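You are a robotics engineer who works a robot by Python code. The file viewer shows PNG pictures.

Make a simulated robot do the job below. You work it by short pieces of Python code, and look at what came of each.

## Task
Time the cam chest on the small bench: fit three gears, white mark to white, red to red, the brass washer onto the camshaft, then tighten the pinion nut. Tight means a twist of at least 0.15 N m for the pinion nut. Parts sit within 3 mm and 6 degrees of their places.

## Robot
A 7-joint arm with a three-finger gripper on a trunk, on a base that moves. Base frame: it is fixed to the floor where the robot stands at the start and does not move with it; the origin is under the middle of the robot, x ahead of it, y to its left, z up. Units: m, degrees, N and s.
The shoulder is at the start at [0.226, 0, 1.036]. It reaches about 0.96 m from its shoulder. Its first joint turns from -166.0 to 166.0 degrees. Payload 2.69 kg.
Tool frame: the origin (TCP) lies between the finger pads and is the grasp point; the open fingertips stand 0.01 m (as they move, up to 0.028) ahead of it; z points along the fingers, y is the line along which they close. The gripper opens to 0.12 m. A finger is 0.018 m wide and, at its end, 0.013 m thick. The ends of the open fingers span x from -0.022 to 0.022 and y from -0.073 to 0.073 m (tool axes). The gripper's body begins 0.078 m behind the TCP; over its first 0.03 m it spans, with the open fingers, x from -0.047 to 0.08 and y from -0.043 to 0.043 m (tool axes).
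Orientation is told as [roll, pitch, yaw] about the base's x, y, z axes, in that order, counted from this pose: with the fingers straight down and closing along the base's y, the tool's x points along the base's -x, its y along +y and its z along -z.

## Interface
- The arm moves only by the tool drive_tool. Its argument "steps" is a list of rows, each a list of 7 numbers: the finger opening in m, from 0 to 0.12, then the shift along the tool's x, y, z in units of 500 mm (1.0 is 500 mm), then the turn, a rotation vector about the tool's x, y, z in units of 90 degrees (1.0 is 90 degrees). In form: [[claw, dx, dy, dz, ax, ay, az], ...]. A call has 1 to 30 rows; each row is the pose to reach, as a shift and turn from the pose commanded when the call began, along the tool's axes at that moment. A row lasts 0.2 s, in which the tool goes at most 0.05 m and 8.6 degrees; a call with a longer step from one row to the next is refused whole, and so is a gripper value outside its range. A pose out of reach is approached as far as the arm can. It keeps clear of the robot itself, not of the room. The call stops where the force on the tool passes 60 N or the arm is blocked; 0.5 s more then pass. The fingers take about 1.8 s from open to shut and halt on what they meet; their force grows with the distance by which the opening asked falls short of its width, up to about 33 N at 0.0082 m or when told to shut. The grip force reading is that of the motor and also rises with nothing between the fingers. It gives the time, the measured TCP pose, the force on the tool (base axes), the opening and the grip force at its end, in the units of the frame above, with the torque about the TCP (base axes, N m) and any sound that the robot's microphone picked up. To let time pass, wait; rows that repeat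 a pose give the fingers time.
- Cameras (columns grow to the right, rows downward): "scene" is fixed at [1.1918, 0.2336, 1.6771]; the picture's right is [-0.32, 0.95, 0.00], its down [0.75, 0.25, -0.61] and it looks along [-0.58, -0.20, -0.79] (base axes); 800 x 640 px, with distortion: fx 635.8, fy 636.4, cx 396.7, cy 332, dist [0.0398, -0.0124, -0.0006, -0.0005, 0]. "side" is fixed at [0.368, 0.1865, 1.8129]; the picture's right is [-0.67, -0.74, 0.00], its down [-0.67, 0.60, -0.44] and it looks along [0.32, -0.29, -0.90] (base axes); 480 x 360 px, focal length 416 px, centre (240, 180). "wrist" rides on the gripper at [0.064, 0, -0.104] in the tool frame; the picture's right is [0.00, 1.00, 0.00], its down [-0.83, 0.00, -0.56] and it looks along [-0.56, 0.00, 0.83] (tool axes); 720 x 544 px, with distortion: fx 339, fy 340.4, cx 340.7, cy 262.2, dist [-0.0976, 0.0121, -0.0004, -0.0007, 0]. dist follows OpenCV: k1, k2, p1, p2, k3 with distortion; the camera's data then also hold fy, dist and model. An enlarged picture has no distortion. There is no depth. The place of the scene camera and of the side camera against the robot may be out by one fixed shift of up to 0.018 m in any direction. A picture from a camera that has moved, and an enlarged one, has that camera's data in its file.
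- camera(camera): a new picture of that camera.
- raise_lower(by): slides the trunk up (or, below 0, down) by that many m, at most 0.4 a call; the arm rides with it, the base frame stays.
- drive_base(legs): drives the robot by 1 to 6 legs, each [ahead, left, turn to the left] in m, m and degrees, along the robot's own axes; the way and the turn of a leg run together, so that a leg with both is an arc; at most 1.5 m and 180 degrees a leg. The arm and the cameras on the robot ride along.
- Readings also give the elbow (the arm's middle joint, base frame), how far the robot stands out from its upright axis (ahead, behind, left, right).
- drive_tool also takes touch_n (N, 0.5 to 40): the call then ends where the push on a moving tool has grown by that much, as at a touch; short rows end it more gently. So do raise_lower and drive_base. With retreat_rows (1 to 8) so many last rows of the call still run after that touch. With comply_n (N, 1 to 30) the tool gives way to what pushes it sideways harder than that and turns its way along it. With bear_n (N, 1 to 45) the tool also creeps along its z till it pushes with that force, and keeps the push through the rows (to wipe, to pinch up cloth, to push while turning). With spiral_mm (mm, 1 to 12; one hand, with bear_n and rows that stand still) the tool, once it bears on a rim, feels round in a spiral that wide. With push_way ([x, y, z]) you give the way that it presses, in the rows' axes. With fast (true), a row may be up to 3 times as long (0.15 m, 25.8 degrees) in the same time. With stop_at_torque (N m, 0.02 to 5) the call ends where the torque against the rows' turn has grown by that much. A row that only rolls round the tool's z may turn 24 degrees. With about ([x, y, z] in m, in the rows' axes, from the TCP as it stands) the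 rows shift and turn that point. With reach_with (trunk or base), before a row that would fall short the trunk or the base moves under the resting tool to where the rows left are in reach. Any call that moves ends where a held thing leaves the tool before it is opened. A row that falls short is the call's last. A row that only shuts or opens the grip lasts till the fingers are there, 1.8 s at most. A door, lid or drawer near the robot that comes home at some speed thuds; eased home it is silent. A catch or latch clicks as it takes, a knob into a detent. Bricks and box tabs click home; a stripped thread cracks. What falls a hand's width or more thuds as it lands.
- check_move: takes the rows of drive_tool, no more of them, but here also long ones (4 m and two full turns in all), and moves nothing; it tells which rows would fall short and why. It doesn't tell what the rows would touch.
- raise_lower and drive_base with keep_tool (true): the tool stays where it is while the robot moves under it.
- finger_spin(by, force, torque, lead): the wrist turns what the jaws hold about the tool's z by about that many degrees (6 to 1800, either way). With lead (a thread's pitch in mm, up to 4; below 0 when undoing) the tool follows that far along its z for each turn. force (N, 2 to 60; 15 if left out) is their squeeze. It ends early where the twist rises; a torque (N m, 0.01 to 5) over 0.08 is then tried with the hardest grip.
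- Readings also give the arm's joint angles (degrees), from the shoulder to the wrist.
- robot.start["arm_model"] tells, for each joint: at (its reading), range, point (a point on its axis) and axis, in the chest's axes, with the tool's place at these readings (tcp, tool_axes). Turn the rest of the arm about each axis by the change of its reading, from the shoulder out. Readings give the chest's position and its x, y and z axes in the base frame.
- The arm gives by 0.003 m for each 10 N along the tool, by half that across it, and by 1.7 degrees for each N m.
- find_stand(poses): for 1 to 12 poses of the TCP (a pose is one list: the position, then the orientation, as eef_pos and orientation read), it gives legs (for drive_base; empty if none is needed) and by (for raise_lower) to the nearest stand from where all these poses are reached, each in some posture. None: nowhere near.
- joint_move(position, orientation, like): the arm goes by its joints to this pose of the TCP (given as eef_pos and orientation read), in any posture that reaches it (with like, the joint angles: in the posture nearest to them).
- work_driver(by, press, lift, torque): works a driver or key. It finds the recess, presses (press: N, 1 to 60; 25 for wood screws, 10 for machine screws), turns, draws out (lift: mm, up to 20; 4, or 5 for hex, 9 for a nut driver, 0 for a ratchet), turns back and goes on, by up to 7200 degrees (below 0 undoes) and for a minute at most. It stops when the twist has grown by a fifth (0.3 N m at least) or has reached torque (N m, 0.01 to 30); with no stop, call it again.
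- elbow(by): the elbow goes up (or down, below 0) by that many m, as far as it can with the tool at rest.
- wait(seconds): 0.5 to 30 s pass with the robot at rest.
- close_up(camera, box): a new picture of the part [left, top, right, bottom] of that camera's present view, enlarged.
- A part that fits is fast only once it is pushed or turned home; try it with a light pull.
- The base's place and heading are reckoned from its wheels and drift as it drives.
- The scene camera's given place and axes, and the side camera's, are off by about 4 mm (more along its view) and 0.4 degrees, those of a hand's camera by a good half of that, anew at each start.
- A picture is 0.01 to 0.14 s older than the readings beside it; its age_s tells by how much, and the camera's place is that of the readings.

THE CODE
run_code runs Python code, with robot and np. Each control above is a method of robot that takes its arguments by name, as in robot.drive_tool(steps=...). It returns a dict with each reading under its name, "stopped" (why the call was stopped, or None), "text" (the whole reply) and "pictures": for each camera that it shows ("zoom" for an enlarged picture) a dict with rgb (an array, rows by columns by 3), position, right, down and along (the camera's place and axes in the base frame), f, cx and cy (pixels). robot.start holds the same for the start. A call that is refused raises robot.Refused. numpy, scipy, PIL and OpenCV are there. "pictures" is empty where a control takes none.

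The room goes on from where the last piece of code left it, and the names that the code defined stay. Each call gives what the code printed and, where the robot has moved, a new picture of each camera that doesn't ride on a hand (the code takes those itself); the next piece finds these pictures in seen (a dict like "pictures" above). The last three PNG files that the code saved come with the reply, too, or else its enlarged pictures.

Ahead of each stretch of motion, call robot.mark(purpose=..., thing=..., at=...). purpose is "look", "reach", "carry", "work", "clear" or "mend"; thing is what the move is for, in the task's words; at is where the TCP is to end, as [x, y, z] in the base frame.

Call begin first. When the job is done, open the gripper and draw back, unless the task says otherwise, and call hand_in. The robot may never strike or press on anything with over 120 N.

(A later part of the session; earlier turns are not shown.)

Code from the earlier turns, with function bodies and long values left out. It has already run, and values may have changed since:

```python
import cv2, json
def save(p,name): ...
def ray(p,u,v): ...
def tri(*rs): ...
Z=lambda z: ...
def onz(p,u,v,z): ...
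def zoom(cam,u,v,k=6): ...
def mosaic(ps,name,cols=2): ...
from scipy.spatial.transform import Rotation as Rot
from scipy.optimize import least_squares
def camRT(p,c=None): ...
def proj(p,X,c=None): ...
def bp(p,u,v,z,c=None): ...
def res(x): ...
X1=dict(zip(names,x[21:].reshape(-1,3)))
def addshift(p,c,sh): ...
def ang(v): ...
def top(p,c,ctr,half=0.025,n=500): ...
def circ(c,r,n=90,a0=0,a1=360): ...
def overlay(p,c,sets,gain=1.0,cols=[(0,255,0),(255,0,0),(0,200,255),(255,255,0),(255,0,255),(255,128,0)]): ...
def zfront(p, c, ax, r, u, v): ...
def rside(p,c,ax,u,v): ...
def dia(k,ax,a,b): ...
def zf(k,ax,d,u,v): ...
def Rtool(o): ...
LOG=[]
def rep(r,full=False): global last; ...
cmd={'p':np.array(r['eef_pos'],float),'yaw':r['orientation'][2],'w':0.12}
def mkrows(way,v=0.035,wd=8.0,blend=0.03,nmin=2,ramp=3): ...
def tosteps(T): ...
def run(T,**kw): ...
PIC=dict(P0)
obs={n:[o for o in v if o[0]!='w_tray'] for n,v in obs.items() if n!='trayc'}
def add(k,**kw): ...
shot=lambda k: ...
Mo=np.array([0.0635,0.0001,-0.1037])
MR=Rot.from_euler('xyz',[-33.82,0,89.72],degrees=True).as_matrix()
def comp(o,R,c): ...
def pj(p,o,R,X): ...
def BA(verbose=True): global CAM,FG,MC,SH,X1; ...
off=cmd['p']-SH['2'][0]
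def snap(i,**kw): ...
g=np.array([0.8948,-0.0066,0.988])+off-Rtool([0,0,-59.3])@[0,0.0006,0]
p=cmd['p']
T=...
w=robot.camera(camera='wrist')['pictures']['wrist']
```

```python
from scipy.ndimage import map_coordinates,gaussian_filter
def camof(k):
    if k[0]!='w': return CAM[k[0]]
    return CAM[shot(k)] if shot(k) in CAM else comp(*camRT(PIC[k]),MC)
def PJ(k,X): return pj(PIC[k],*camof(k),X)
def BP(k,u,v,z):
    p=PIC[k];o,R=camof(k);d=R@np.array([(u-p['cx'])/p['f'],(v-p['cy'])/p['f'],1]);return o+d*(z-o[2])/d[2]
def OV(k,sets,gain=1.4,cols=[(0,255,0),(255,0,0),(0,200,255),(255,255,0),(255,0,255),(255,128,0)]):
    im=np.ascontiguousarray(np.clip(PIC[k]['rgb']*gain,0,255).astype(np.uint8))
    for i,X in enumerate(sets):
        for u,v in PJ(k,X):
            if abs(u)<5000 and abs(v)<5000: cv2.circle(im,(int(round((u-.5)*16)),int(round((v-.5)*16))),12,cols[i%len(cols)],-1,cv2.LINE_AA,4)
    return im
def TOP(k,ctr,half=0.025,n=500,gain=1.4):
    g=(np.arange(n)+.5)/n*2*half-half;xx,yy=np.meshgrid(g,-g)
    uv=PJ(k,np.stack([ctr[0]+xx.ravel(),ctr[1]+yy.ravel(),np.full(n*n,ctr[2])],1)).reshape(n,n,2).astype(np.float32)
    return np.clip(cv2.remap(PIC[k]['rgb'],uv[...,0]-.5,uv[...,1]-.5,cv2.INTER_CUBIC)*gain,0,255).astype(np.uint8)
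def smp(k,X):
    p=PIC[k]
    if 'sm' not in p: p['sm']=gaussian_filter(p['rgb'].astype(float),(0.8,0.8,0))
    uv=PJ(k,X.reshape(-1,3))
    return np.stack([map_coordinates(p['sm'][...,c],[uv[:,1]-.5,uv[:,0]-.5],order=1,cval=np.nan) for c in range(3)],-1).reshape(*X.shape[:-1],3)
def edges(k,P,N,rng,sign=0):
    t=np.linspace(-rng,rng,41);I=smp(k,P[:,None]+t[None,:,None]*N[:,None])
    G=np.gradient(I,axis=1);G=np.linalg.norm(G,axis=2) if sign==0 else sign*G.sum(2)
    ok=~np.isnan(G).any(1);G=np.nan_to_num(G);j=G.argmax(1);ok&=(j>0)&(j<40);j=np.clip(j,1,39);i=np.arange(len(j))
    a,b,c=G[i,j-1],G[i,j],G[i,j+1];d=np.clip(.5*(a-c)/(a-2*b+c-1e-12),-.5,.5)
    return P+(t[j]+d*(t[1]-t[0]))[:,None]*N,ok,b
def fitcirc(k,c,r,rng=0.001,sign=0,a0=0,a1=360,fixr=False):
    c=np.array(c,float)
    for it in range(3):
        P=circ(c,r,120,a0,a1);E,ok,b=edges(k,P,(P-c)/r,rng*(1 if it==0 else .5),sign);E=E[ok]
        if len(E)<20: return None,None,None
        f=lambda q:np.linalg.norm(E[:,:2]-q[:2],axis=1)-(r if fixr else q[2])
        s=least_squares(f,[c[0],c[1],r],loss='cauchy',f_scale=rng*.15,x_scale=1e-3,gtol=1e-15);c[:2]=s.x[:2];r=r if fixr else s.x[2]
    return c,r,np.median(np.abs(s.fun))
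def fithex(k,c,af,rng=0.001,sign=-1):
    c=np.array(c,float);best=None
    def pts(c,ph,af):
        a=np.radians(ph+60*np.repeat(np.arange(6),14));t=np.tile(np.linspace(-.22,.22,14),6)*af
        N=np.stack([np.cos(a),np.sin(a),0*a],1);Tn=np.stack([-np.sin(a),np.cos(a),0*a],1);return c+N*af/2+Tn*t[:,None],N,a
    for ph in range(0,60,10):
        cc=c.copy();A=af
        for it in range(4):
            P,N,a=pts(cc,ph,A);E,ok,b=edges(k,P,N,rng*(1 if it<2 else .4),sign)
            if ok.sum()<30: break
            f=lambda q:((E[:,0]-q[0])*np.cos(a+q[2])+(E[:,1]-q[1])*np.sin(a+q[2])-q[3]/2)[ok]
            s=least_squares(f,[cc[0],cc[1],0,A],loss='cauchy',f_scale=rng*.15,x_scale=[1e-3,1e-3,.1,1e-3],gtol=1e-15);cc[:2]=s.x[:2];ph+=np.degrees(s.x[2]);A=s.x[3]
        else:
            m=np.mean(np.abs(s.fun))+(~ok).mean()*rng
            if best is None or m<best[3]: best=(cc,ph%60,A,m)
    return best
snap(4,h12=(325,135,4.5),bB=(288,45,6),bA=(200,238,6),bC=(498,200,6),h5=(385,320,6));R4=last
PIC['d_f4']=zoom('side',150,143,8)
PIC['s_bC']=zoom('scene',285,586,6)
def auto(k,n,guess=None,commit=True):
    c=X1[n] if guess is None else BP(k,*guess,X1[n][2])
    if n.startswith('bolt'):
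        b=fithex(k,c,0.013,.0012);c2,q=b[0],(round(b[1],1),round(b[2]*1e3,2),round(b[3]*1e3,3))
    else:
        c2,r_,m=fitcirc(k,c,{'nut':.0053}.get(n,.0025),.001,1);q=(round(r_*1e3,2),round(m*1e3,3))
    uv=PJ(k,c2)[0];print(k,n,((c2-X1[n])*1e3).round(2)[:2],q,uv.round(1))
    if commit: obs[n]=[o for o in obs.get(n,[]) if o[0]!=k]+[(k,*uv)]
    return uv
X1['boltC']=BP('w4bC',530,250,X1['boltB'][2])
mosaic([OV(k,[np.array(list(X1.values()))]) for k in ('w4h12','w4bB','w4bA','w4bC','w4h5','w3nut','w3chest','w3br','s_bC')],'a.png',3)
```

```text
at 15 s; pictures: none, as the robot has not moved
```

View /workdir/runs/start0/a.png

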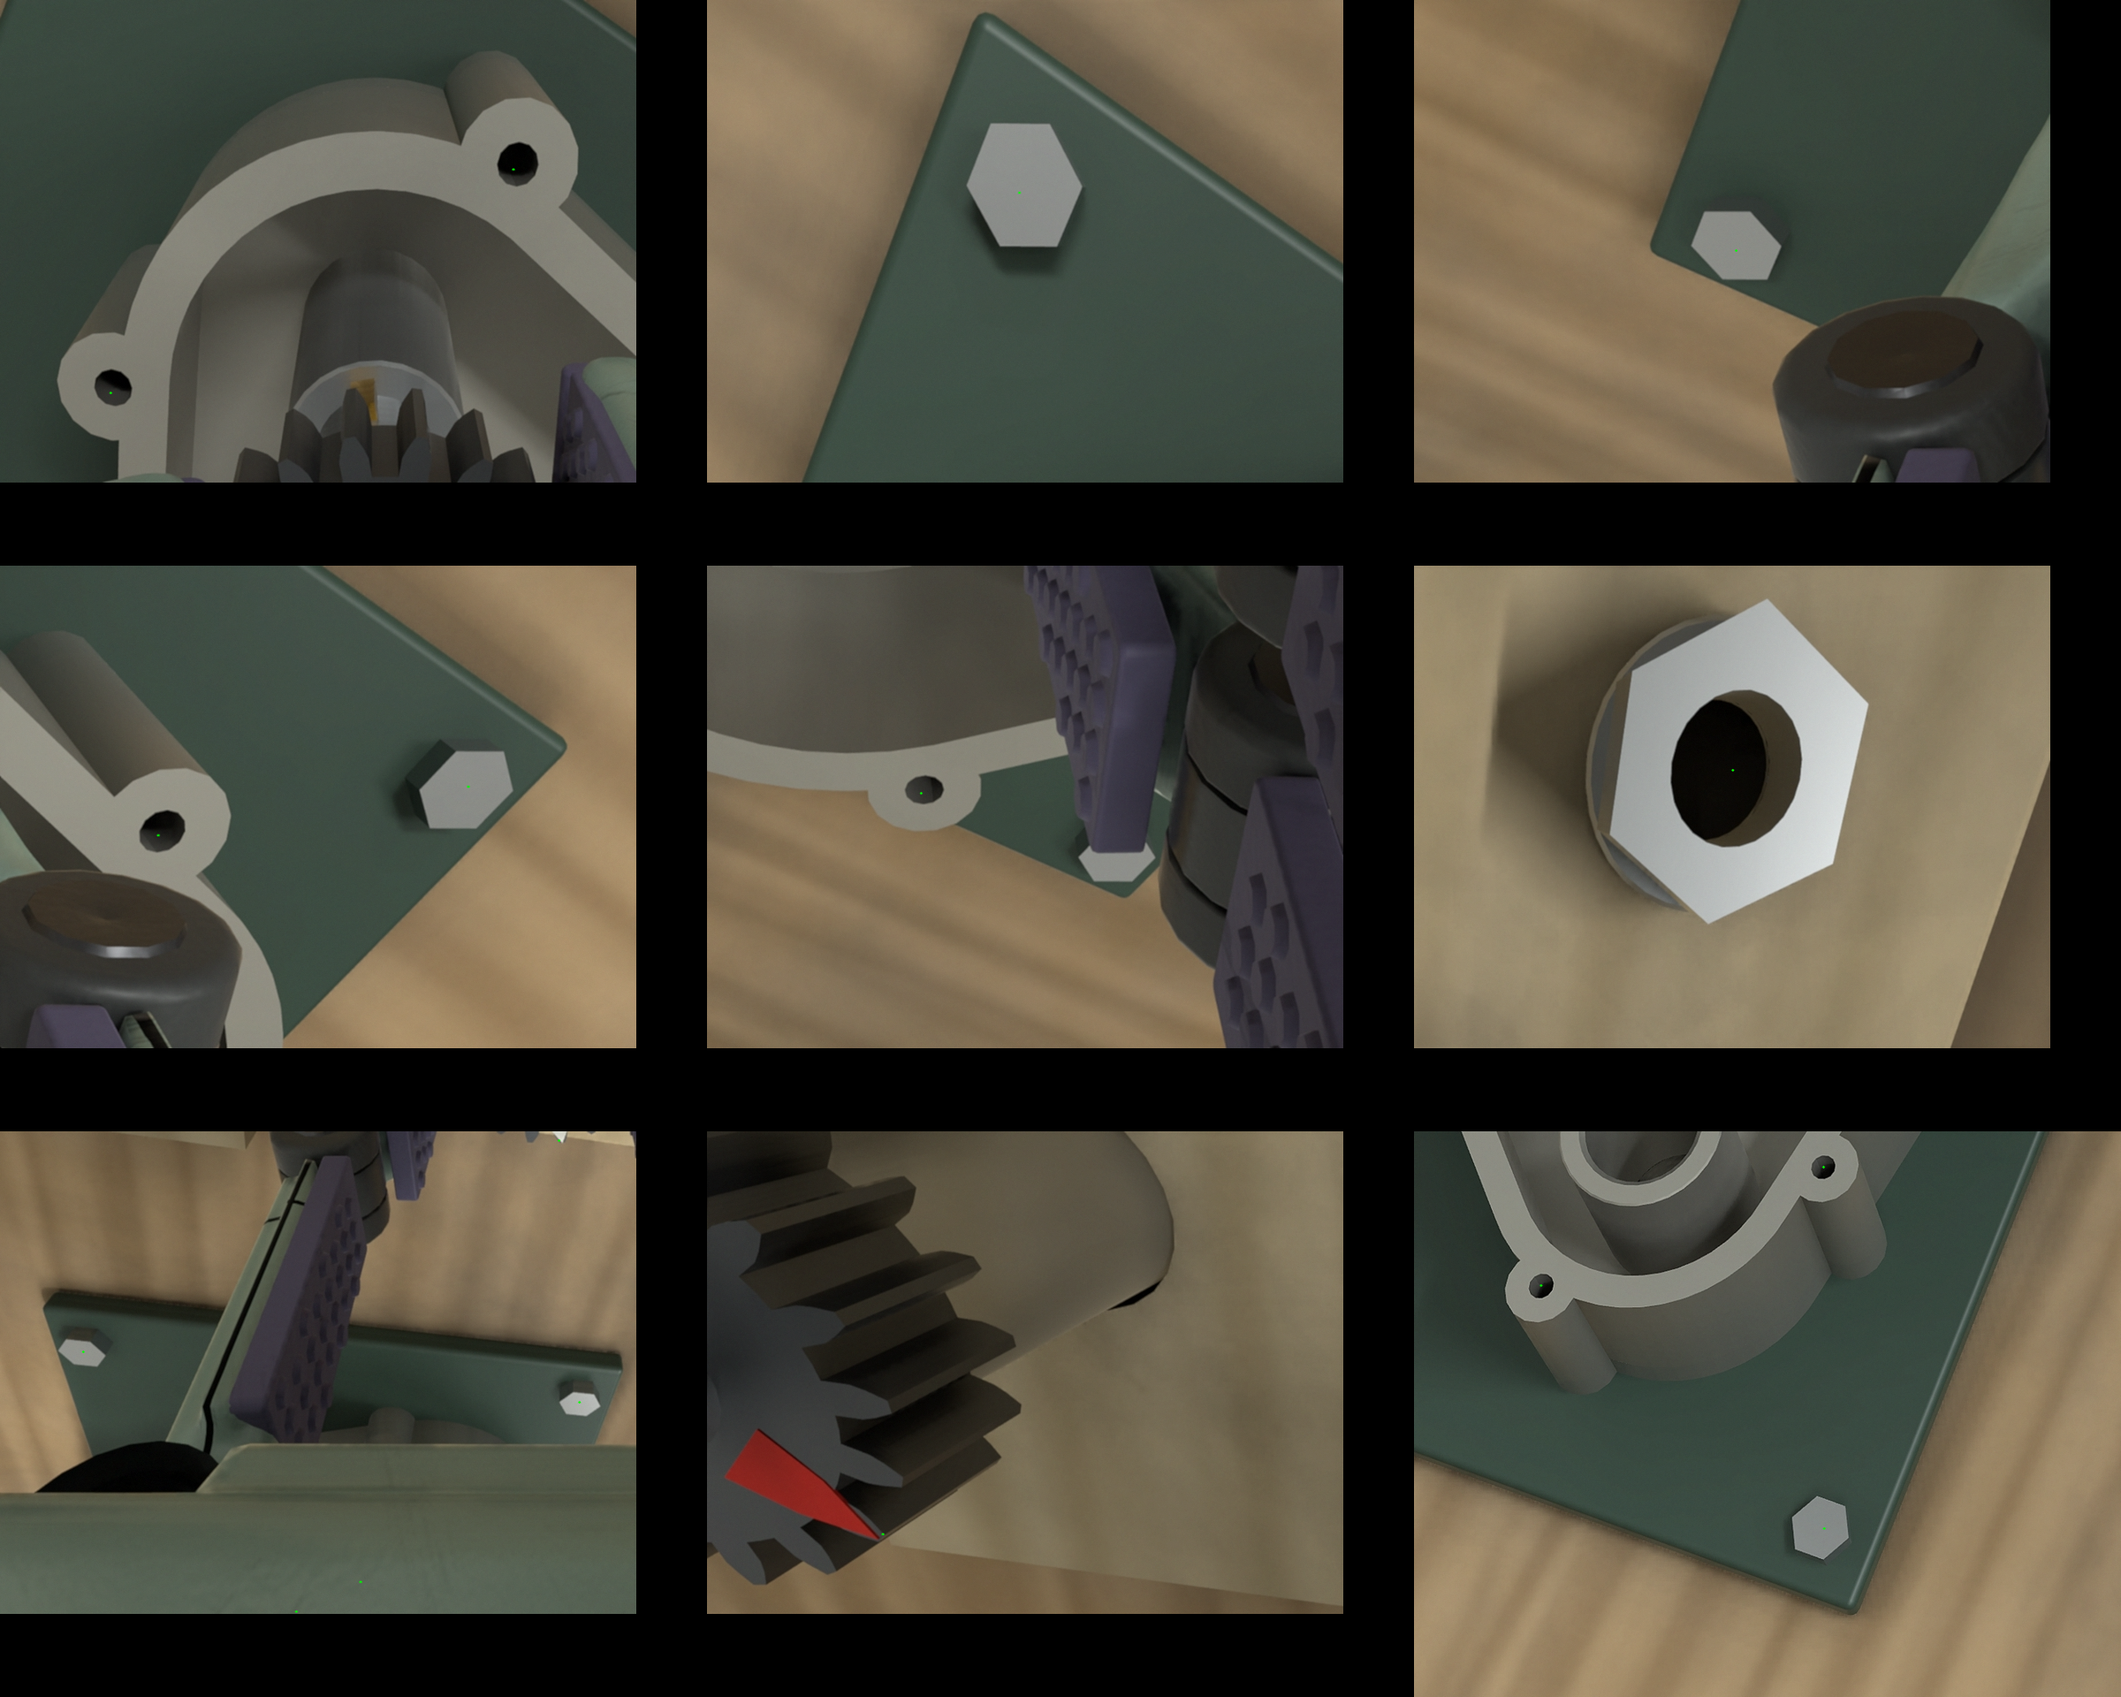

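```python
def tryauto(k,n,guess=None):
    try: auto(k,n,guess)
    except Exception as e: print('fail',k,n,e)
for k,ns in (('w4h12','h1 h2'),('w4bB','boltB'),('w4bA','boltA'),('w4bC','boltC h3'),('w4h5','h5'),('w3nut','nut'),('w3chest','boltA boltB'),('s_bC','boltC h3 h4'),('w1chest','boltC')):
    for n in ns.split(): tryauto(k,n)
for n in ['h1','h2','h3','h4','h5','h6','boltA','boltB','nut']:
    for k,u,v in list(obs[n]):
        if not k.startswith(('w4','w3','s_bC')): tryauto(k,n,(u,v))
def autoc(k,n,r,sign=0,rng=.0007,commit=True):
    c2,r_,m=fitcirc(k,X1[n],r,rng,sign);uv=PJ(k,c2)[0];print(k,n,((c2-X1[n])*1e3).round(2)[:2],round(r_*1e3,2),round(m*1e3,3))
    if commit: obs[n]=[o for o in obs.get(n,[]) if o[0]!=k]+[(k,*uv)]
for k in ('s_chest','s_bush','d_bush','w1chest'): autoc(k,'bush',.0119);autoc(k,'tube',.0141)
for k in ('s_crank','s_b1','d_crank','w1chest'): autoc(k,'crank',.004,rng=.0005)
BA()
```

```text
w4h12 h1 [0.   0.87] (np.float64(2.64), np.float64(0.018)) [128.1 438.9]
w4h12 h2 [0.15 0.8 ] (np.float64(2.64), np.float64(0.023)) [586.  186.2]
w4bB boltB [0.24 0.88] (np.float64(0.5), np.float64(12.09), np.float64(0.012)) [359.2 210.7]
w4bA boltA [-0.26  0.83] (np.float64(0.4), np.float64(12.13), np.float64(0.022)) [364.7 278.1]
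w4bC boltC [ 0.19 -0.56] (np.float64(0.5), np.float64(12.12), np.float64(0.019)) [527.6 254.2]
w4bC h3 [0.06 0.6 ] (np.float64(2.65), np.float64(0.019)) [183.6 300.8]
w4h5 h5 [0.04 0.75] (np.float64(2.65), np.float64(0.019)) [245.9 253.8]
w3nut nut [-0.01  0.28] (np.float64(5.3), np.float64(0.014)) [364.6 232. ]
w3chest boltA [ 0.77 -0.54] (np.float64(0.1), np.float64(12.28), np.float64(0.105)) [ 92.7 251. ]
w3chest boltB [1.   0.36] (np.float64(0.8), np.float64(12.3), np.float64(0.064)) [656.2 308.8]
s_bC boltC [ 0.14 -0.93] (np.float64(0.3), np.float64(12.09), np.float64(0.024)) [459.7 448.3]
s_bC h3 [ 0.07 -0.04] (np.float64(2.68), np.float64(0.025)) [463.2  40.6]
s_bC h4 [0.1  0.08] (np.float64(2.68), np.float64(0.03)) [144.  174.9]
w1chest boltC [ 0.38 -1.15] (np.float64(0.5), np.float64(12.29), np.float64(0.087)) [676.7 185. ]
s_crank h1 [0.04 0.03] (np.float64(2.69), np.float64(0.022)) [407.1  67.5]
d_crank h1 [-0.12  0.01] (np.float64(2.66), np.float64(0.037)) [425.4 270.5]
w2chest h1 [0.03 0.06] (np.float64(2.45), np.float64(0.084)) [394.8 382.5]
s_b1 h1 [ 0.06 -0.02] (np.float64(2.67), np.float64(0.035)) [391.7 345.8]
s_crank h2 [0.05 0.07] (np.float64(2.69), np.float64(0.023)) [712.5 438.4]
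d_crank h2 [-0.03 -0.01] (np.float64(2.67), np.float64(0.035)) [113.3 321.8]
w1chest h2 [ 0.07 -0.09] (np.float64(2.6), np.float64(0.053)) [233.3 122.6]
s_b1 h2 [ 0.05 -0.  ] (np.float64(2.68), np.float64(0.032)) [563.2 554. ]
s_chest h3 [0.06 0.03] (np.float64(2.67), np.float64(0.045)) [483.4 435.8]
d_bush h3 [-0.19 -0.04] (np.float64(2.61), np.float64(0.064)) [ 60.5 201.1]
w1chest h3 [ 0.14 -0.2 ] (np.float64(2.55), np.float64(0.065)) [460.  246.5]
s_chest h4 [0.14 0.14] (np.float64(2.65), np.float64(0.042)) [270.2 525.6]
d_bush h4 [-0.37  0.04] (np.float64(2.62), np.float64(0.061)) [102.9  28.5]
w1chest h4 [ 0.15 -0.16] (np.float64(2.52), np.float64(0.1)) [529.5 389.9]
s_chest h5 [0.34 0.18] (np.float64(2.65), np.float64(0.055)) [172.2 317.9]
d_bush h5 [-0.16  0.1 ] (np.float64(2.61), np.float64(0.064)) [336.9  18.2]
w1chest h5 [ 0.22 -0.04] (np.float64(2.52), np.float64(0.091)) [337.6 444.6]
s_chest h6 [0.17 0.18] (np.float64(2.68), np.float64(0.044)) [270.6 121.2]
d_chest h6 [-0.29  0.14] (np.float64(2.51), np.float64(0.106)) [350.7 127.1]
w1chest h6 [-0.04  0.06] (np.float64(2.54), np.float64(0.084)) [135.5 379.5]
s_b1 h6 [0.17 0.16] (np.float64(2.67), np.float64(0.037)) [ 46.4 398. ]
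w2chest boltA [-0.01 -0.1 ] (np.float64(1.3), np.float64(12.29), np.float64(0.103)) [ 84.9 140. ]
s_b1 boltA [0.09 0.11] (np.float64(0.7), np.float64(12.07), np.float64(0.035)) [ 93.5 225.2]
w2chest boltB [0.26 0.16] (np.float64(0.3), np.float64(12.26), np.float64(0.065)) [635.9 201.7]
s_b1 boltB [0.08 0.07] (np.float64(0.9), np.float64(12.11), np.float64(0.042)) [713.5 413.4]
s_pin nut [0.08 0.03] (np.float64(5.29), np.float64(0.017)) [517.  109.3]
d_pin nut [-0.11 -0.07] (np.float64(5.27), np.float64(0.039)) [311.5 277.8]
d_wash nut [-0.11 -0.07] (np.float64(5.27), np.float64(0.039)) [143.5  93.8]
s_wash nut [0.09 0.1 ] (np.float64(5.29), np.float64(0.018)) [357.5 479.1]
w2nut nut [0.01 0.04] (np.float64(5.27), np.float64(0.013)) [369.8 184.3]
s_chest bush [ 0.08 -0.08] 11.41 0.06
s_chest tube [ 0.01 -0.09] 13.92 0.048
s_bush bush [ 0.07 -0.12] 11.41 0.026
s_bush tube [ 0.03 -0.11] 13.92 0.025
d_bush bush [ 0.05 -0.15] 11.39 0.062
d_bush tube [ 0.52 -0.05] 13.81 0.105
w1chest bush [ 0.15 -0.68] 11.38 0.07
w1chest tube [ 0.41 -0.98] 13.85 0.076
s_crank crank [-0.05 -0.03] 3.99 0.029
s_b1 crank [-0.04 -0.08] 3.99 0.051
d_crank crank [0.21 0.01] 3.96 0.048
w1chest crank [ 0.01 -0.4 ] 4.03 0.079
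cost 21.157200082070197 [('brR', 'w1tray', array([ 0. , -3.7])), (-9, 'd_f2', array([-0.7,  2.8]))]
[[ 0.0004  0.0001  0.0006]
 [ 0.0034 -0.0111  0.0059]
 [ 0.0001 -0.0004  0.0001]
 [-0.0011  0.001   0.0005]
 [-0.0008  0.     -0.0004]
 [ 0.0008  0.0036 -0.0007]
 [-0.0033 -0.0028 -0.011 ]] 0.005262513965584294 [ 0.0002  0.0003  0.0001 -0.    ]
[[-0.0002  0.0002  0.     -0.0015 -0.0004  0.0013]
 [ 0.0005  0.0001  0.0002  0.0009  0.0007 -0.0003]
 [ 0.      0.      0.0003  0.0001  0.0006 -0.0002]
 [-0.0003  0.0003 -0.0001 -0.0001  0.0005 -0.001 ]]
camtop [ 0.5823 -0.0956  0.9617]
camW [ 0.5826 -0.1289  0.9321]
camR [ 0.5498 -0.0903  0.9322]
brtop [ 0.6765 -0.0948  0.9475]
brR [ 0.6892 -0.0796  0.9319]
pinW [0.7139 0.0071 0.8842]
nut [0.6292 0.0084 0.8743]
wpeg [ 0.5663 -0.001   0.8775]
crank [ 0.8948 -0.0061  0.9524]
h1 [ 0.8609 -0.0229  0.9098]
h2 [0.8939 0.0318 0.9099]
h3 [0.9689 0.0201 0.9098]
h4 [ 1.0136 -0.028   0.9098]
h5 [ 0.9663 -0.0866  0.9098]
h6 [ 0.8967 -0.089   0.9098]
bush [ 0.9302 -0.0469  0.8935]
tube [ 0.9767 -0.0195  0.9218]
boltA [ 0.8343 -0.1197  0.863 ]
boltB [0.8326 0.0385 0.863 ]
pin [0.6955 0.0002 0.8842]
boltC [1.0307 0.0407 0.863 ]
tool 1 [0.954  0.2446 1.1118]
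tool 2 [0.6969 0.0036 0.9404]
tool 3 [0.696  0.0002 0.8968]
tool 4 [ 0.8947 -0.0051  0.9879]
bush->crank 0.05402147067921538 130.86472495042355 bush->tube 0.05405635537606605 30.51688400537336
camW -89.43340711060036 camR 170.75132610106354 brR 50.073219901795476 pinW 20.457673296090917
at 15 s; pictures: none, as the robot has not moved
```

```python
PROF={18:(np.array([15.8,16.4,17,17.6,18.2,18.8,19.1]),np.array([1.3,1.36,1.4,1.33,1.15,.85,.7]),15.3,19.45),
      36:(np.array([33.8,34.5,35.2,35.9,36.5,37.0]),np.array([1.7,1.6,1.45,1.25,1.0,.8]),33.3,37.45)}
def gearpts(c,ph,nt,teeth=None):
    rs,hs,rr,rt=PROF[nt];P=[];N=[];I=[];sl=np.gradient(hs,rs)
    for t in (range(nt) if teeth is None else teeth):
        a=np.radians(ph+360/nt*t);e=np.array([np.cos(a),np.sin(a),0]);f=np.array([-e[1],e[0],0])
        for s in (-1,1):
            for i,(r_,h,m) in enumerate(zip(rs,hs,sl)):
                P.append(c+(r_*e+s*h*f)/1e3);n=s*f-m*e;N.append(n/np.linalg.norm(n));I.append(i)
        P.append(c+rt*e/1e3);N.append(e);I.append(-1)
        for d in (.42,.5,.58):
            b=a+2*np.pi/nt*d;e2=np.array([np.cos(b),np.sin(b),0]);P.append(c+rr*e2/1e3);N.append(e2);I.append(-2)
    return np.array(P),np.array(N),np.array(I)
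def fitgear(k,c,ph,nt,teeth=None,learn=False,scale=True):
    c=np.array(c,float);o=camof(k)[0]
    for rng in (.0009,.0007,.0005,.0003,.0003):
        P,N,I=gearpts(c,ph,nt,teeth);E,ok,b=edges(k,P,N,rng);d=((E-P)*N).sum(1);Q=P-c
        A=np.stack([N[:,0],N[:,1],(-Q[:,1]*N[:,0]+Q[:,0]*N[:,1]),(Q*N).sum(1)*(scale and not learn),np.ones(len(P))*(not learn)],1)
        w=ok*np.minimum(b/np.median(b[ok]),1);q=np.zeros(5)
        for it in range(12):
            ww=np.sqrt(w/(1+((d-A@q)/(rng*(.2 if it else 5)))**2));q=np.linalg.lstsq(A*ww[:,None],d*ww,rcond=None)[0]
        c[:2]+=q[:2];ph+=np.degrees(q[2]);c=o+(c-o)/(1+q[3])
    e=d-A@q
    if learn:
        rs,hs,rr,rt=PROF[nt];m=lambda i:1e3*np.median(e[ok&(I==i)])
        PROF[nt]=(rs,hs+np.array([m(i) for i in range(len(rs))]),rr+m(-2),rt+m(-1));print(PROF[nt])
    print(k,'gear',c,round(ph,2),'res mm',round(1e3*np.median(np.abs(e[ok])),3),ok.mean().round(2));return c,ph
zt=0.8842
for i in range(2): fitgear('w2pin',[*X1['pin'][:2],zt],20.4,18,learn=True)
rs=[]
for k in ('w2pin','s_pin','d_pin'):
    c,ph=fitgear(k,[*X1['pin'][:2],zt],20.4,18,scale=False);o=camof(k)[0];rs.append((o,(c-o)/np.linalg.norm(c-o)))
print(tri(*rs));zt=tri(*rs)[0][2]
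fitgear('w2pin',[*X1['pin'][:2],zt],20.4,18,learn=True)
c3,ph3=fitgear('w3pin',[*X1['pin'][:2],zt],20.4,18);loc=SH['3'][1].T@(c3-SH['3'][0]);print(loc)
c4,ph4=fitgear('w4pin',SH['4'][0]+SH['4'][1]@loc,-49.2,18);print(SH['4'][1].T@(c4-SH['4'][0]),Rot.from_matrix(SH['4'][1]@np.diag([-1,1,-1])).as_euler('xyz',degrees=True))
fitgear('d_f4',c4,ph4,18,scale=False)
print('offset mm',(c4-X1['crank'])*1e3)
def keypts(a,z0,z1,hw=.0015,r0=.008,r1=.010):
    e=np.array([np.cos(np.radians(a)),np.sin(np.radians(a)),0]);f=np.array([-e[1],e[0],0]);c=np.r_[X1['crank'][:2],0]
    return np.array([c+r_*e+s*hw*f+[0,0,z] for z in np.linspace(z0,z1,4) for r_ in (r0,r1) for s in(-1,1)])
zs=X1['crank'][2]-.026;cs=np.r_[X1['crank'][:2],zs]
snap(4,key=(338,178,14))
mosaic([OV(k,[keypts(130.86,zs,zs+.006),circ(cs,.008,24),circ(cs,.0115,36)]) for k in ('s_crank','d_crank','w4key')]+[OV('w4pin',[gearpts(c4,ph4,18)[0]])],'a.png')
```

```text
(array([15.8, 16.4, 17. , 17.6, 18.2, 18.8, 19.1]), array([1.438 , 1.44  , 1.425 , 1.3509, 1.1586, 0.9042, 0.7807]), np.float64(15.458887670983419), np.float64(19.652565689064957))
w2pin gear [0.6957 0.0002 0.8842] 20.64 res mm 0.082 0.95
(array([15.8, 16.4, 17. , 17.6, 18.2, 18.8, 19.1]), array([1.4223, 1.4318, 1.4312, 1.3585, 1.1665, 0.9072, 0.7776]), np.float64(15.458721085870629), np.float64(19.64223843817377))
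w2pin gear [0.6956 0.0002 0.8842] 20.64 res mm 0.019 0.95
w2pin gear [0.6956 0.0002 0.8842] 20.64 res mm 0.015 0.95
s_pin gear [0.6955 0.0002 0.8842] 20.69 res mm 0.029 0.96
d_pin gear [0.6955 0.0002 0.8842] 20.6 res mm 0.074 0.92
(array([0.6956, 0.0002, 0.8842]), [np.float64(7.51323975816813e-05), np.float64(7.476109483294835e-06), np.float64(7.83535631595856e-05)])
(array([15.8, 16.4, 17. , 17.6, 18.2, 18.8, 19.1]), array([1.4231, 1.427 , 1.4246, 1.3575, 1.172 , 0.9076, 0.7779]), np.float64(15.452918832954017), np.float64(19.63845191507821))
w2pin gear [0.6956 0.0002 0.8842] 20.64 res mm 0.016 0.95
w3pin gear [0.6956 0.0007 0.8842] 20.62 res mm 0.031 0.96
[0.0003 0.0005 0.0126]
w4pin gear [ 0.895  -0.0046  0.9754] -48.95 res mm 0.023 0.95
[0.0003 0.0005 0.0125] [  0.1093  -0.1375 -59.3127]
d_f4 gear [ 0.895  -0.0047  0.9754] -49.02 res mm 0.08 0.82
offset mm [ 0.1906  1.5204 22.9605]
at 15 s; pictures: a.png
```

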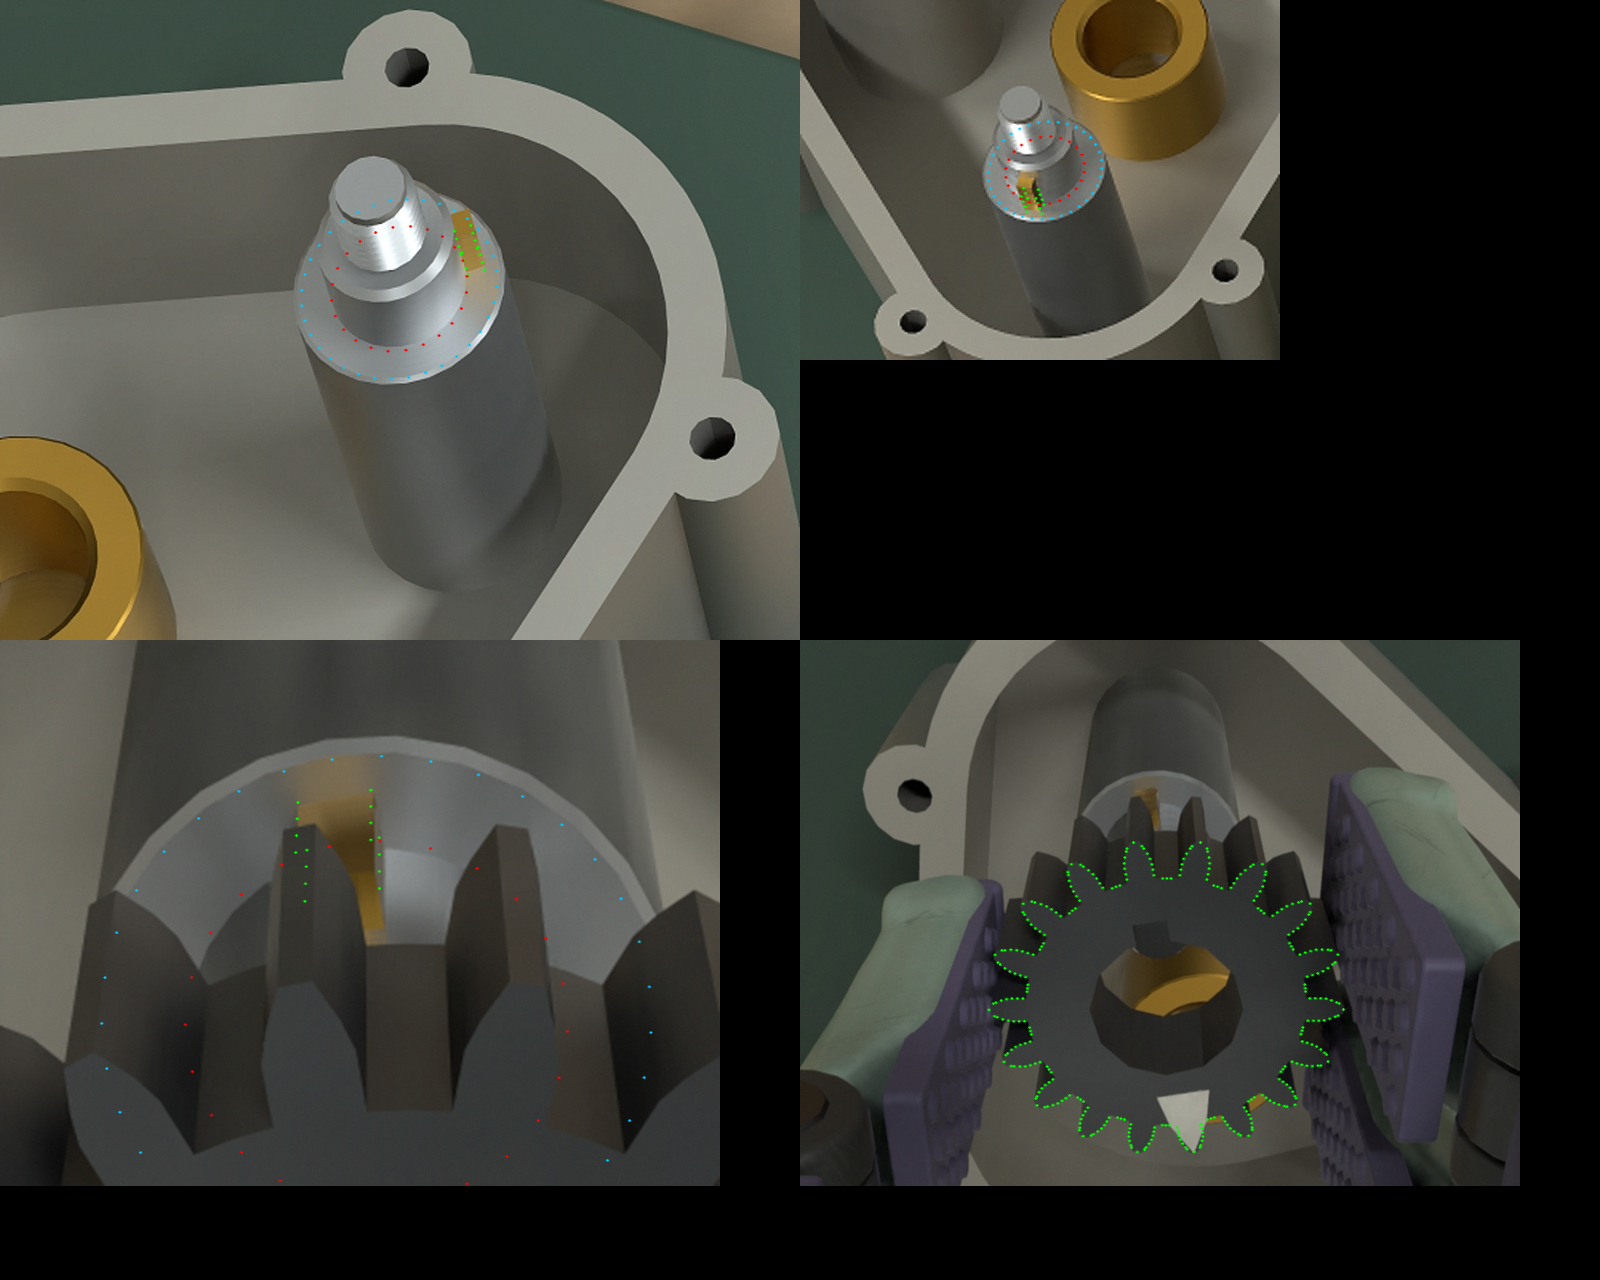

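```python
pinloc=SH['4'][1].T@(c4-SH['4'][0])
p=cmd['p']+[-.0002,-.0015,0];y=cmd['yaw']-.25
robot.mark(purpose='carry',thing='pinion gear',at=[p[0],p[1],p[2]-.0345])
T=mkrows([(p[0],p[1],p[2]-.008,y,.029),(p[0],p[1],p[2]-.037,y,.029)],v=0.004,blend=0.003,ramp=3)
r=run(T,touch_n=7)
LM={'h1':6,'h2':6,'h3':6,'h4':6,'h5':6,'h6':6,'boltA':6,'boltB':6,'boltC':6}
def rawuv(w,X):
    o,R=comp(*camRT(w),MC);q=(X-o)@R;x,y=q[0]/q[2],q[1]/q[2];r2=x*x+y*y;k=1+w['dist'][0]*r2+w['dist'][1]*r2*r2
    return w['f']*x*k+w['cx'],w['fy']*y*k+w['cy']
def locate(i,names=LM,verbose=False):
    """camera pose of a new wrist shot from the landmarks in view"""
    w=robot.camera(camera='wrist')['pictures']['wrist'];s=str(i);CAM.pop(s,None);O=[]
    for n in names:
        u,v=rawuv(w,X1[n])
        if not(12<u<708 and 12<v<412): continue
        k='w%d%s'%(i,n);PIC[k]=zoom('wrist',u,v,6)
        try:
            if n.startswith('bolt'):
                b=fithex(k,X1[n],.0121,.0022);c2=b[0];good=abs(b[2]-.0121)<.0003 and b[3]<.00015
            else:
                r0={'nut':.0053}.get(n,.00265);c2,r_,m=fitcirc(k,X1[n],r0,.0018,1);c2,r_,m=fitcirc(k,c2,r0,.0008,1);good=abs(r_-r0)<.00012 and m<.00005
        except Exception as e: good=False
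        if good: O.append((n,k,PJ(k,c2)[0]))
    base=camRT(w)
    def res(c):
        cam=comp(*comp(*base,c),MC)
        return np.r_[np.concatenate([pj(PIC[k],*cam,X1[n])[0]-uv for n,k,uv in O]) if O else [],c[:3]/.0007,c[3:]/np.radians(.12)]
    so=least_squares(res,np.zeros(6),x_scale=1e-3,loss='soft_l1',f_scale=2)
    o,R=comp(*base,so.x);Rt=R@MR.T;SH[s]=(o-Rt@Mo,Rt);CAM[s]=comp(o,R,MC)
    print('shot',s,[n for n,_,_ in O],'max px',np.abs(so.fun[:-6]).max().round(2) if O else None,'tool',SH[s][0],Rot.from_matrix(Rt@np.diag([-1,1,-1])).as_euler('xyz',degrees=True).round(2),'cmd-tool mm',((cmd['p']-SH[s][0])*1e3).round(2))
    return w
w=locate(5);snap(5,pin=(340,215,3.6))
c5,ph5=fitgear('w5pin',SH['5'][0]+SH['5'][1]@pinloc,-49.2,18);print((c5-X1['crank'])*1e3)
mosaic([w,PIC['w5pin']],'a.png')
```

```text
{'stopped': "stopped in row 12: the force on the tool changed by as much as was asked; the commanded pose now lies on the row's line, as far along as the tool got", 't': 18.0, 'eef_pos': [0.8939, -0.0069, 0.9529], 'orientation': [0.2, -0.1, -59.7], 'ft_force': [0.3, 0.2, 0.5], 'wrist_torque': [0.0, -0.01, 0.0], 'width': 0.0383, 'grasp_force': 32.5, 'joint angles': [-61.2, 102.8, 79.4, 94.1, -103.6, -99.4, -35.9], "joints allow a turn about the tool's z of": [210.0, -140.0], 'trunk travel left (down, up)': [-0.613, 0.0], 'stopped in row 12': "the force on the tool changed by as much as was asked; the commanded pose now lies on the row's line, as far along as the tool got"}
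cmd {'p': array([ 0.8939, -0.0069,  0.9529]), 'yaw': -59.7, 'w': np.float64(0.029)}
shot 5 ['h1', 'h2', 'h3', 'h5', 'h6', 'boltA', 'boltB', 'boltC'] max px 0.42 tool [ 0.8942 -0.0067  0.9541] [  0.14  -0.11 -59.78] cmd-tool mm [-0.34 -0.24 -1.2 ]
w5pin gear [ 0.8946 -0.0062  0.9416] -49.42 res mm 0.024 0.97
[ -0.216   -0.0625 -10.7827]
at 18 s; pictures: scene, side, a.png
```

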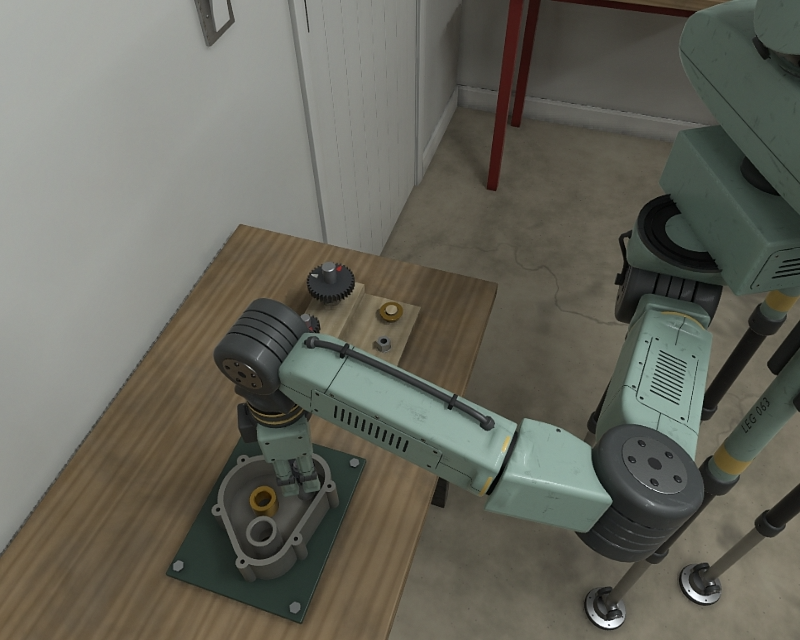

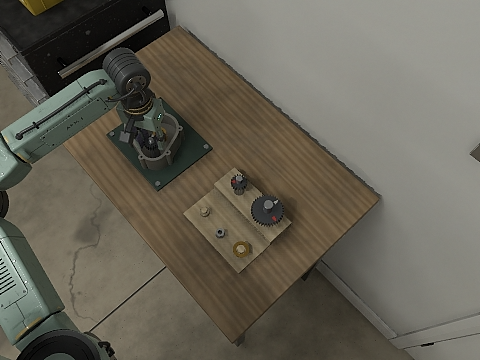

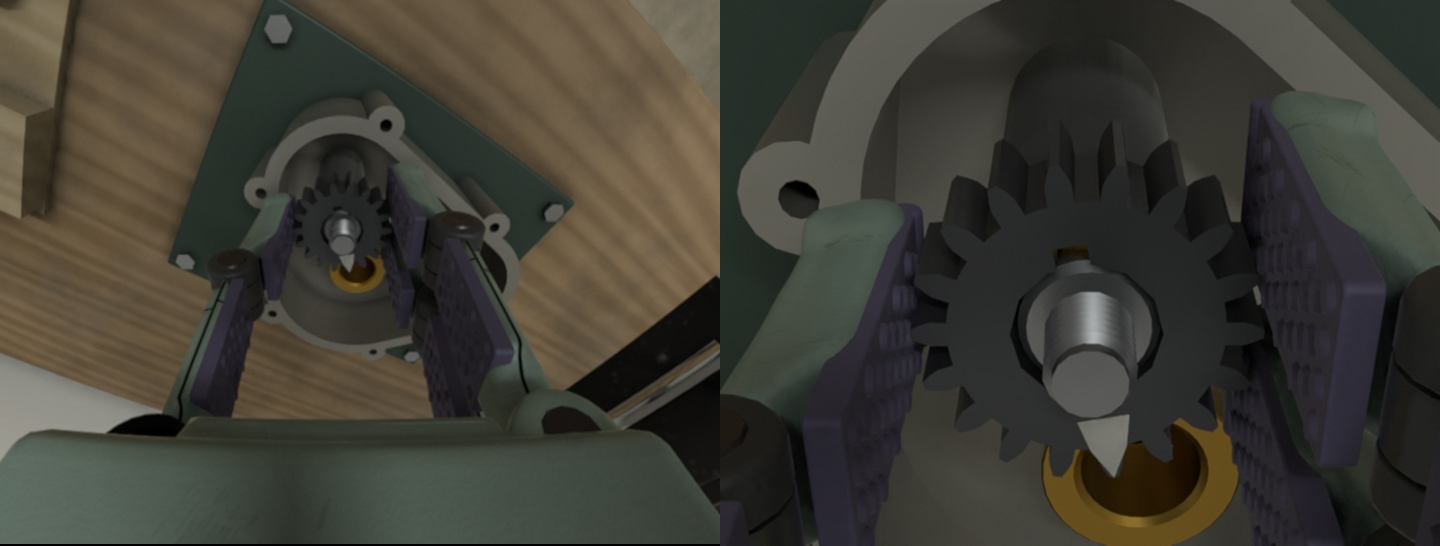

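```python
def rep(r,full=False):
    global last
    last=r;LOG.append({k:v for k,v in r.items() if k!='pictures'})
    print('; '.join(l for l in r['text'].split('\n') if not l.startswith(('elbow','stands','chest','robot x','trunk'))));return r
def sync(s):
    cmd['p']=SH[s][0].copy();y=Rot.from_matrix(SH[s][1]@np.diag([-1,1,-1])).as_euler('xyz',degrees=True)[2];cmd['yaw']=y+360*round((cmd['yaw']-y)/360)
sync('5');p=cmd['p'];y=cmd['yaw']
robot.mark(purpose='clear',thing='pinion gear',at=p.tolist())
r=run([[*p,y,.048]])
g=np.r_[X1['camtop'][:2],0.995]
T=mkrows([(p[0],p[1],1.02,y,.048),(g[0],g[1],1.025,25,.036),(*g,25,.036)],v=0.035,blend=0.03)
print(len(T),robot.check_move(steps=tosteps(T))['text']);print(T[:5])
robot.mark(purpose='reach',thing='cam gear',at=[g[0],g[1],.964])
r=run(T)
w=locate(6,['nut','boltA','boltB']);snap(6,cam=(340,205,2.2))
mosaic([w,OV('w6cam',[np.array(list(X1.values()))])],'a.png');PIC['s_pin6']=zoom('scene',298,470,10);save(PIC['s_pin6'],'b.png')
```

```text
t: 18.5; eef_pos: [0.8927, -0.0081, 0.9538]; orientation: [0.2, -0.1, -59.7]; ft_force: [0.5, 0.3, -0.8]; mean force: [0.27, -0.03, 0.38]; wrist_torque: [0.01, 0.01, 0.0]; width: 0.0479; grasp_force: 0.0; joint angles: [-61.2, 102.9, 79.4, 94.2, -103.6, -99.4, -36.1]; joints allow a turn about the tool's z of: [210.0, -140.0]
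cmd {'p': array([ 0.8942, -0.0067,  0.9541]), 'yaw': np.float64(-59.78148003837839), 'w': np.float64(0.048)}
15 every row is in reach
[[  0.8942  -0.0067   0.9655 -59.7815   0.048 ]
 [  0.8942  -0.0067   0.9882 -59.7815   0.048 ]
 [  0.8808  -0.0105   1.0171 -56.1352   0.0475]
 [  0.8521  -0.0187   1.0207 -48.33     0.0464]
 [  0.8234  -0.0269   1.0211 -40.5247   0.0453]]
t: 22.0; eef_pos: [0.5824, -0.0974, 0.9949]; orientation: [0.2, -0.1, 25.0]; ft_force: [-0.6, 0.0, -0.1]; wrist_torque: [-0.02, -0.06, 0.01]; width: 0.0371; grasp_force: 0.0; joint angles: [-29.6, 113.0, 79.8, 100.2, -114.6, -95.4, -159.4]; joints allow a turn about the tool's z of: [330.0, -10.0]
cmd {'p': array([ 0.5823, -0.0956,  0.995 ]), 'yaw': np.float64(25.0), 'w': np.float64(0.036)}
shot 6 [] max px None tool [ 0.5832 -0.0982  0.9959] [ 0.15  0.01 25.02] cmd-tool mm [-0.93  2.58 -0.89]
at 22 s; pictures: scene, side, a.png, b.png
```

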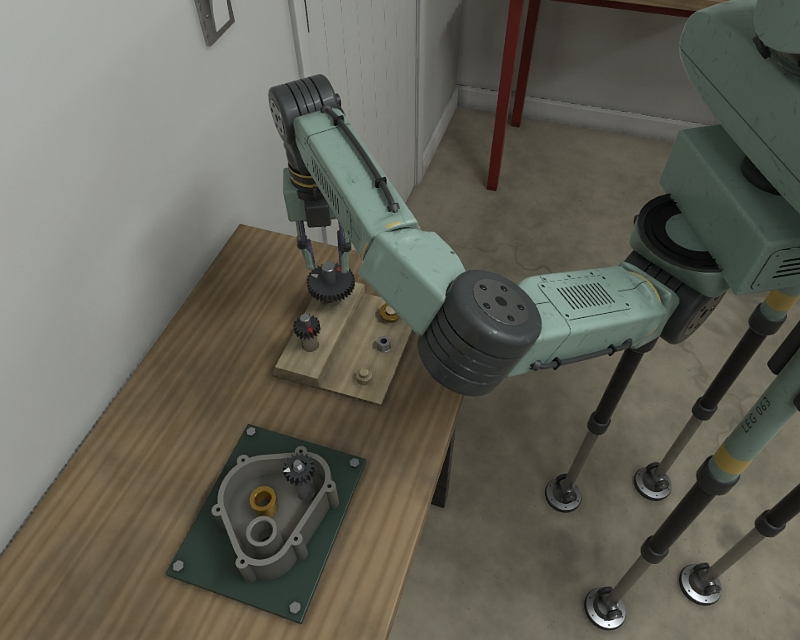

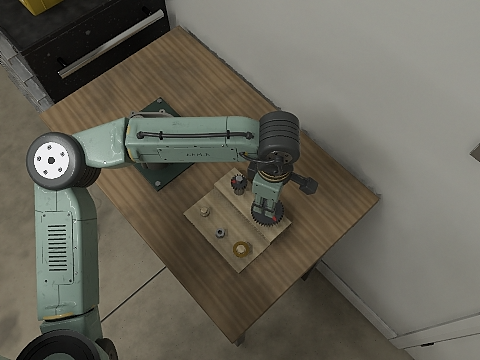

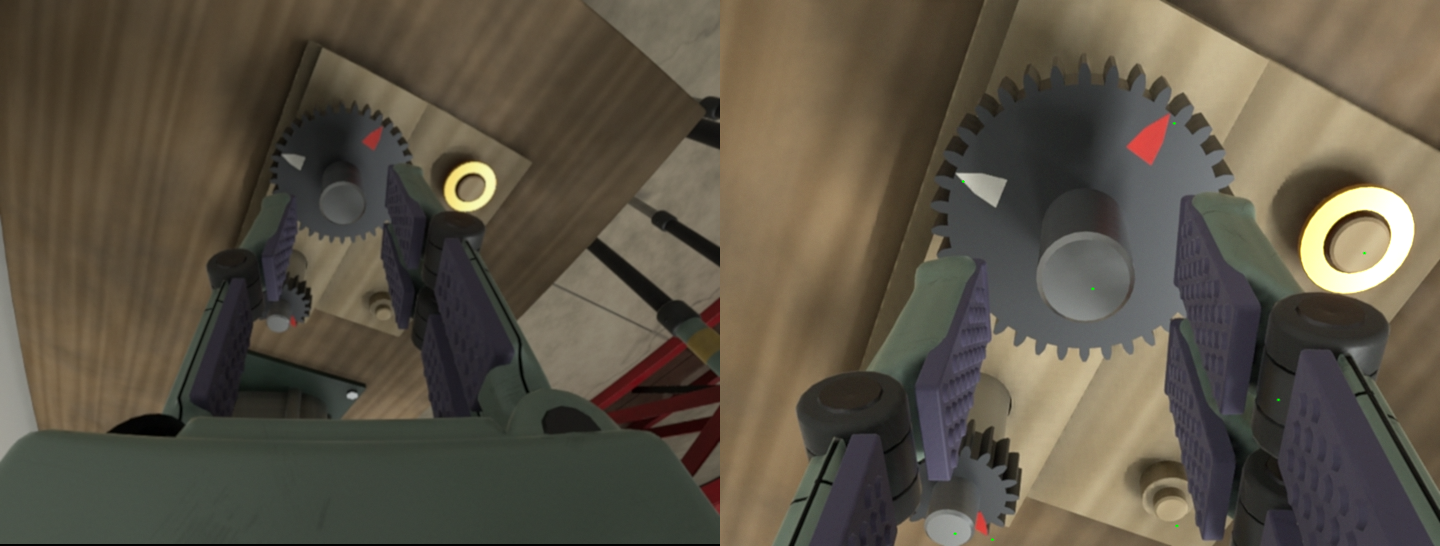

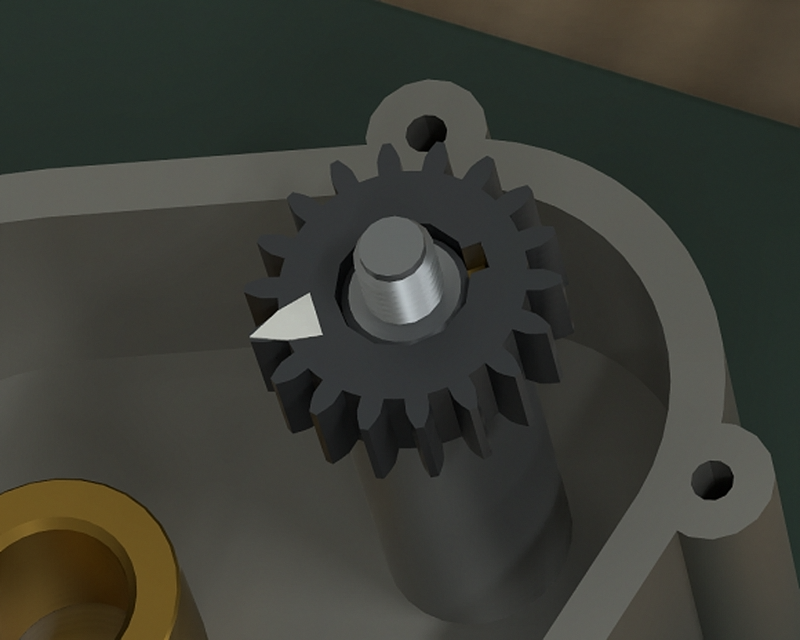

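```python
snap(6,gear=(342,172,3.6),wash=(470,187,6),br=(285,305,6),stub=(342,195,8))
add('w6cam',camW=(236,173),camR=(450,113),camtop=(366,279),wpeg=(640,244),brtop=(229,527))
tryauto('w6boltB','boltB')
BA(False);print(SH['6'][0])
print(fitcirc('w6stub',X1['camtop'],.0095,.0006),fitcirc('s_cam',X1['camtop'],.0095,.0006),fitcirc('d_cam',X1['camtop'],.0095,.0006))
zf_=X1['camtop'][2]-.03
for i in range(3): fitgear('w6gear',[*X1['camtop'][:2],zf_],-89.4+5,36,learn=True)
def trigear(ks,c,ph,nt,teeth=None):
    rs=[]
    for k in ks:
        c2,p2=fitgear(k,c,ph,nt,teeth,scale=False);o=camof(k)[0];rs.append((o,(c2-o)/np.linalg.norm(c2-o)))
    X,e=tri(*rs);print('tri',X,np.round(np.array(e)*1e3,2));return X
cg=trigear(['w6gear','s_cam','d_cam'],[*X1['camtop'][:2],zf_],-84.4,36)
fitgear('w6gear',cg,-84.4,36,learn=True)
print(X1['camtop'],X1['crank'])
fitgear('s_pin6',[*X1['crank'][:2],.941],-49.2,18,scale=False)
mosaic([OV('w6gear',[gearpts(cg,-84.4,36)[0]],1),OV('w6wash',[X1['wpeg'][None]],1),OV('w6br',[X1['brtop'][None]]),OV('w6boltB',[X1['boltB'][None]])],'a.png')
```

```text
w6boltB boltB [-1.36  0.72] (np.float64(49.3), np.float64(12.1), np.float64(0.448)) [364.2 262.7]
[ 0.5842 -0.0971  0.9961]
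(array([ 0.5826, -0.0965,  0.9613]), np.float64(0.009315574037098309), np.float64(1.9229033027383727e-05)) (array([ 0.5818, -0.0969,  0.9613]), np.float64(0.009239678358522858), np.float64(3.6917168017785475e-05)) (array([ 0.5818, -0.0968,  0.9613]), np.float64(0.009245000496491369), np.float64(5.809444413861463e-05))
(array([33.8, 34.5, 35.2, 35.9, 36.5, 37. ]), array([1.5048, 1.474 , 1.4376, 1.2931, 1.0556, 0.8774]), np.float64(33.52658812100011), np.float64(37.66209782569581))
w6gear gear [ 0.5823 -0.0966  0.9313] -84.75 res mm 0.115 0.79
(array([33.8, 34.5, 35.2, 35.9, 36.5, 37. ]), array([1.4655, 1.4379, 1.4317, 1.3017, 1.0776, 0.8784]), np.float64(33.58230450970645), np.float64(37.790282562733275))
w6gear gear [ 0.5823 -0.0966  0.9313] -84.74 res mm 0.067 0.9
(array([33.8, 34.5, 35.2, 35.9, 36.5, 37. ]), array([1.454 , 1.4291, 1.4077, 1.2956, 1.0697, 0.8834]), np.float64(33.57918600375068), np.float64(37.78054676639414))
w6gear gear [ 0.5823 -0.0966  0.9313] -84.74 res mm 0.053 0.89
w6gear gear [ 0.5823 -0.0966  0.9313] -84.74 res mm 0.053 0.91
s_cam gear [ 0.5818 -0.0968  0.9313] -84.15 res mm 0.072 0.95
d_cam gear [ 0.5818 -0.0968  0.9313] -84.21 res mm 0.09 0.9
tri [ 0.582  -0.0967  0.9315] [0.23 0.02 0.24]
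(array([33.8, 34.5, 35.2, 35.9, 36.5, 37. ]), array([1.4594, 1.4202, 1.4057, 1.2884, 1.0591, 0.873 ]), np.float64(33.540740219999634), np.float64(37.75264460114571))
w6gear gear [ 0.5822 -0.0967  0.9315] -84.73 res mm 0.063 0.89
[ 0.5819 -0.0967  0.9613] [ 0.8949 -0.0063  0.9522]
s_pin6 gear [ 0.8945 -0.0066  0.941 ] -49.24 res mm 0.028 0.97
at 22 s; pictures: a.png
```

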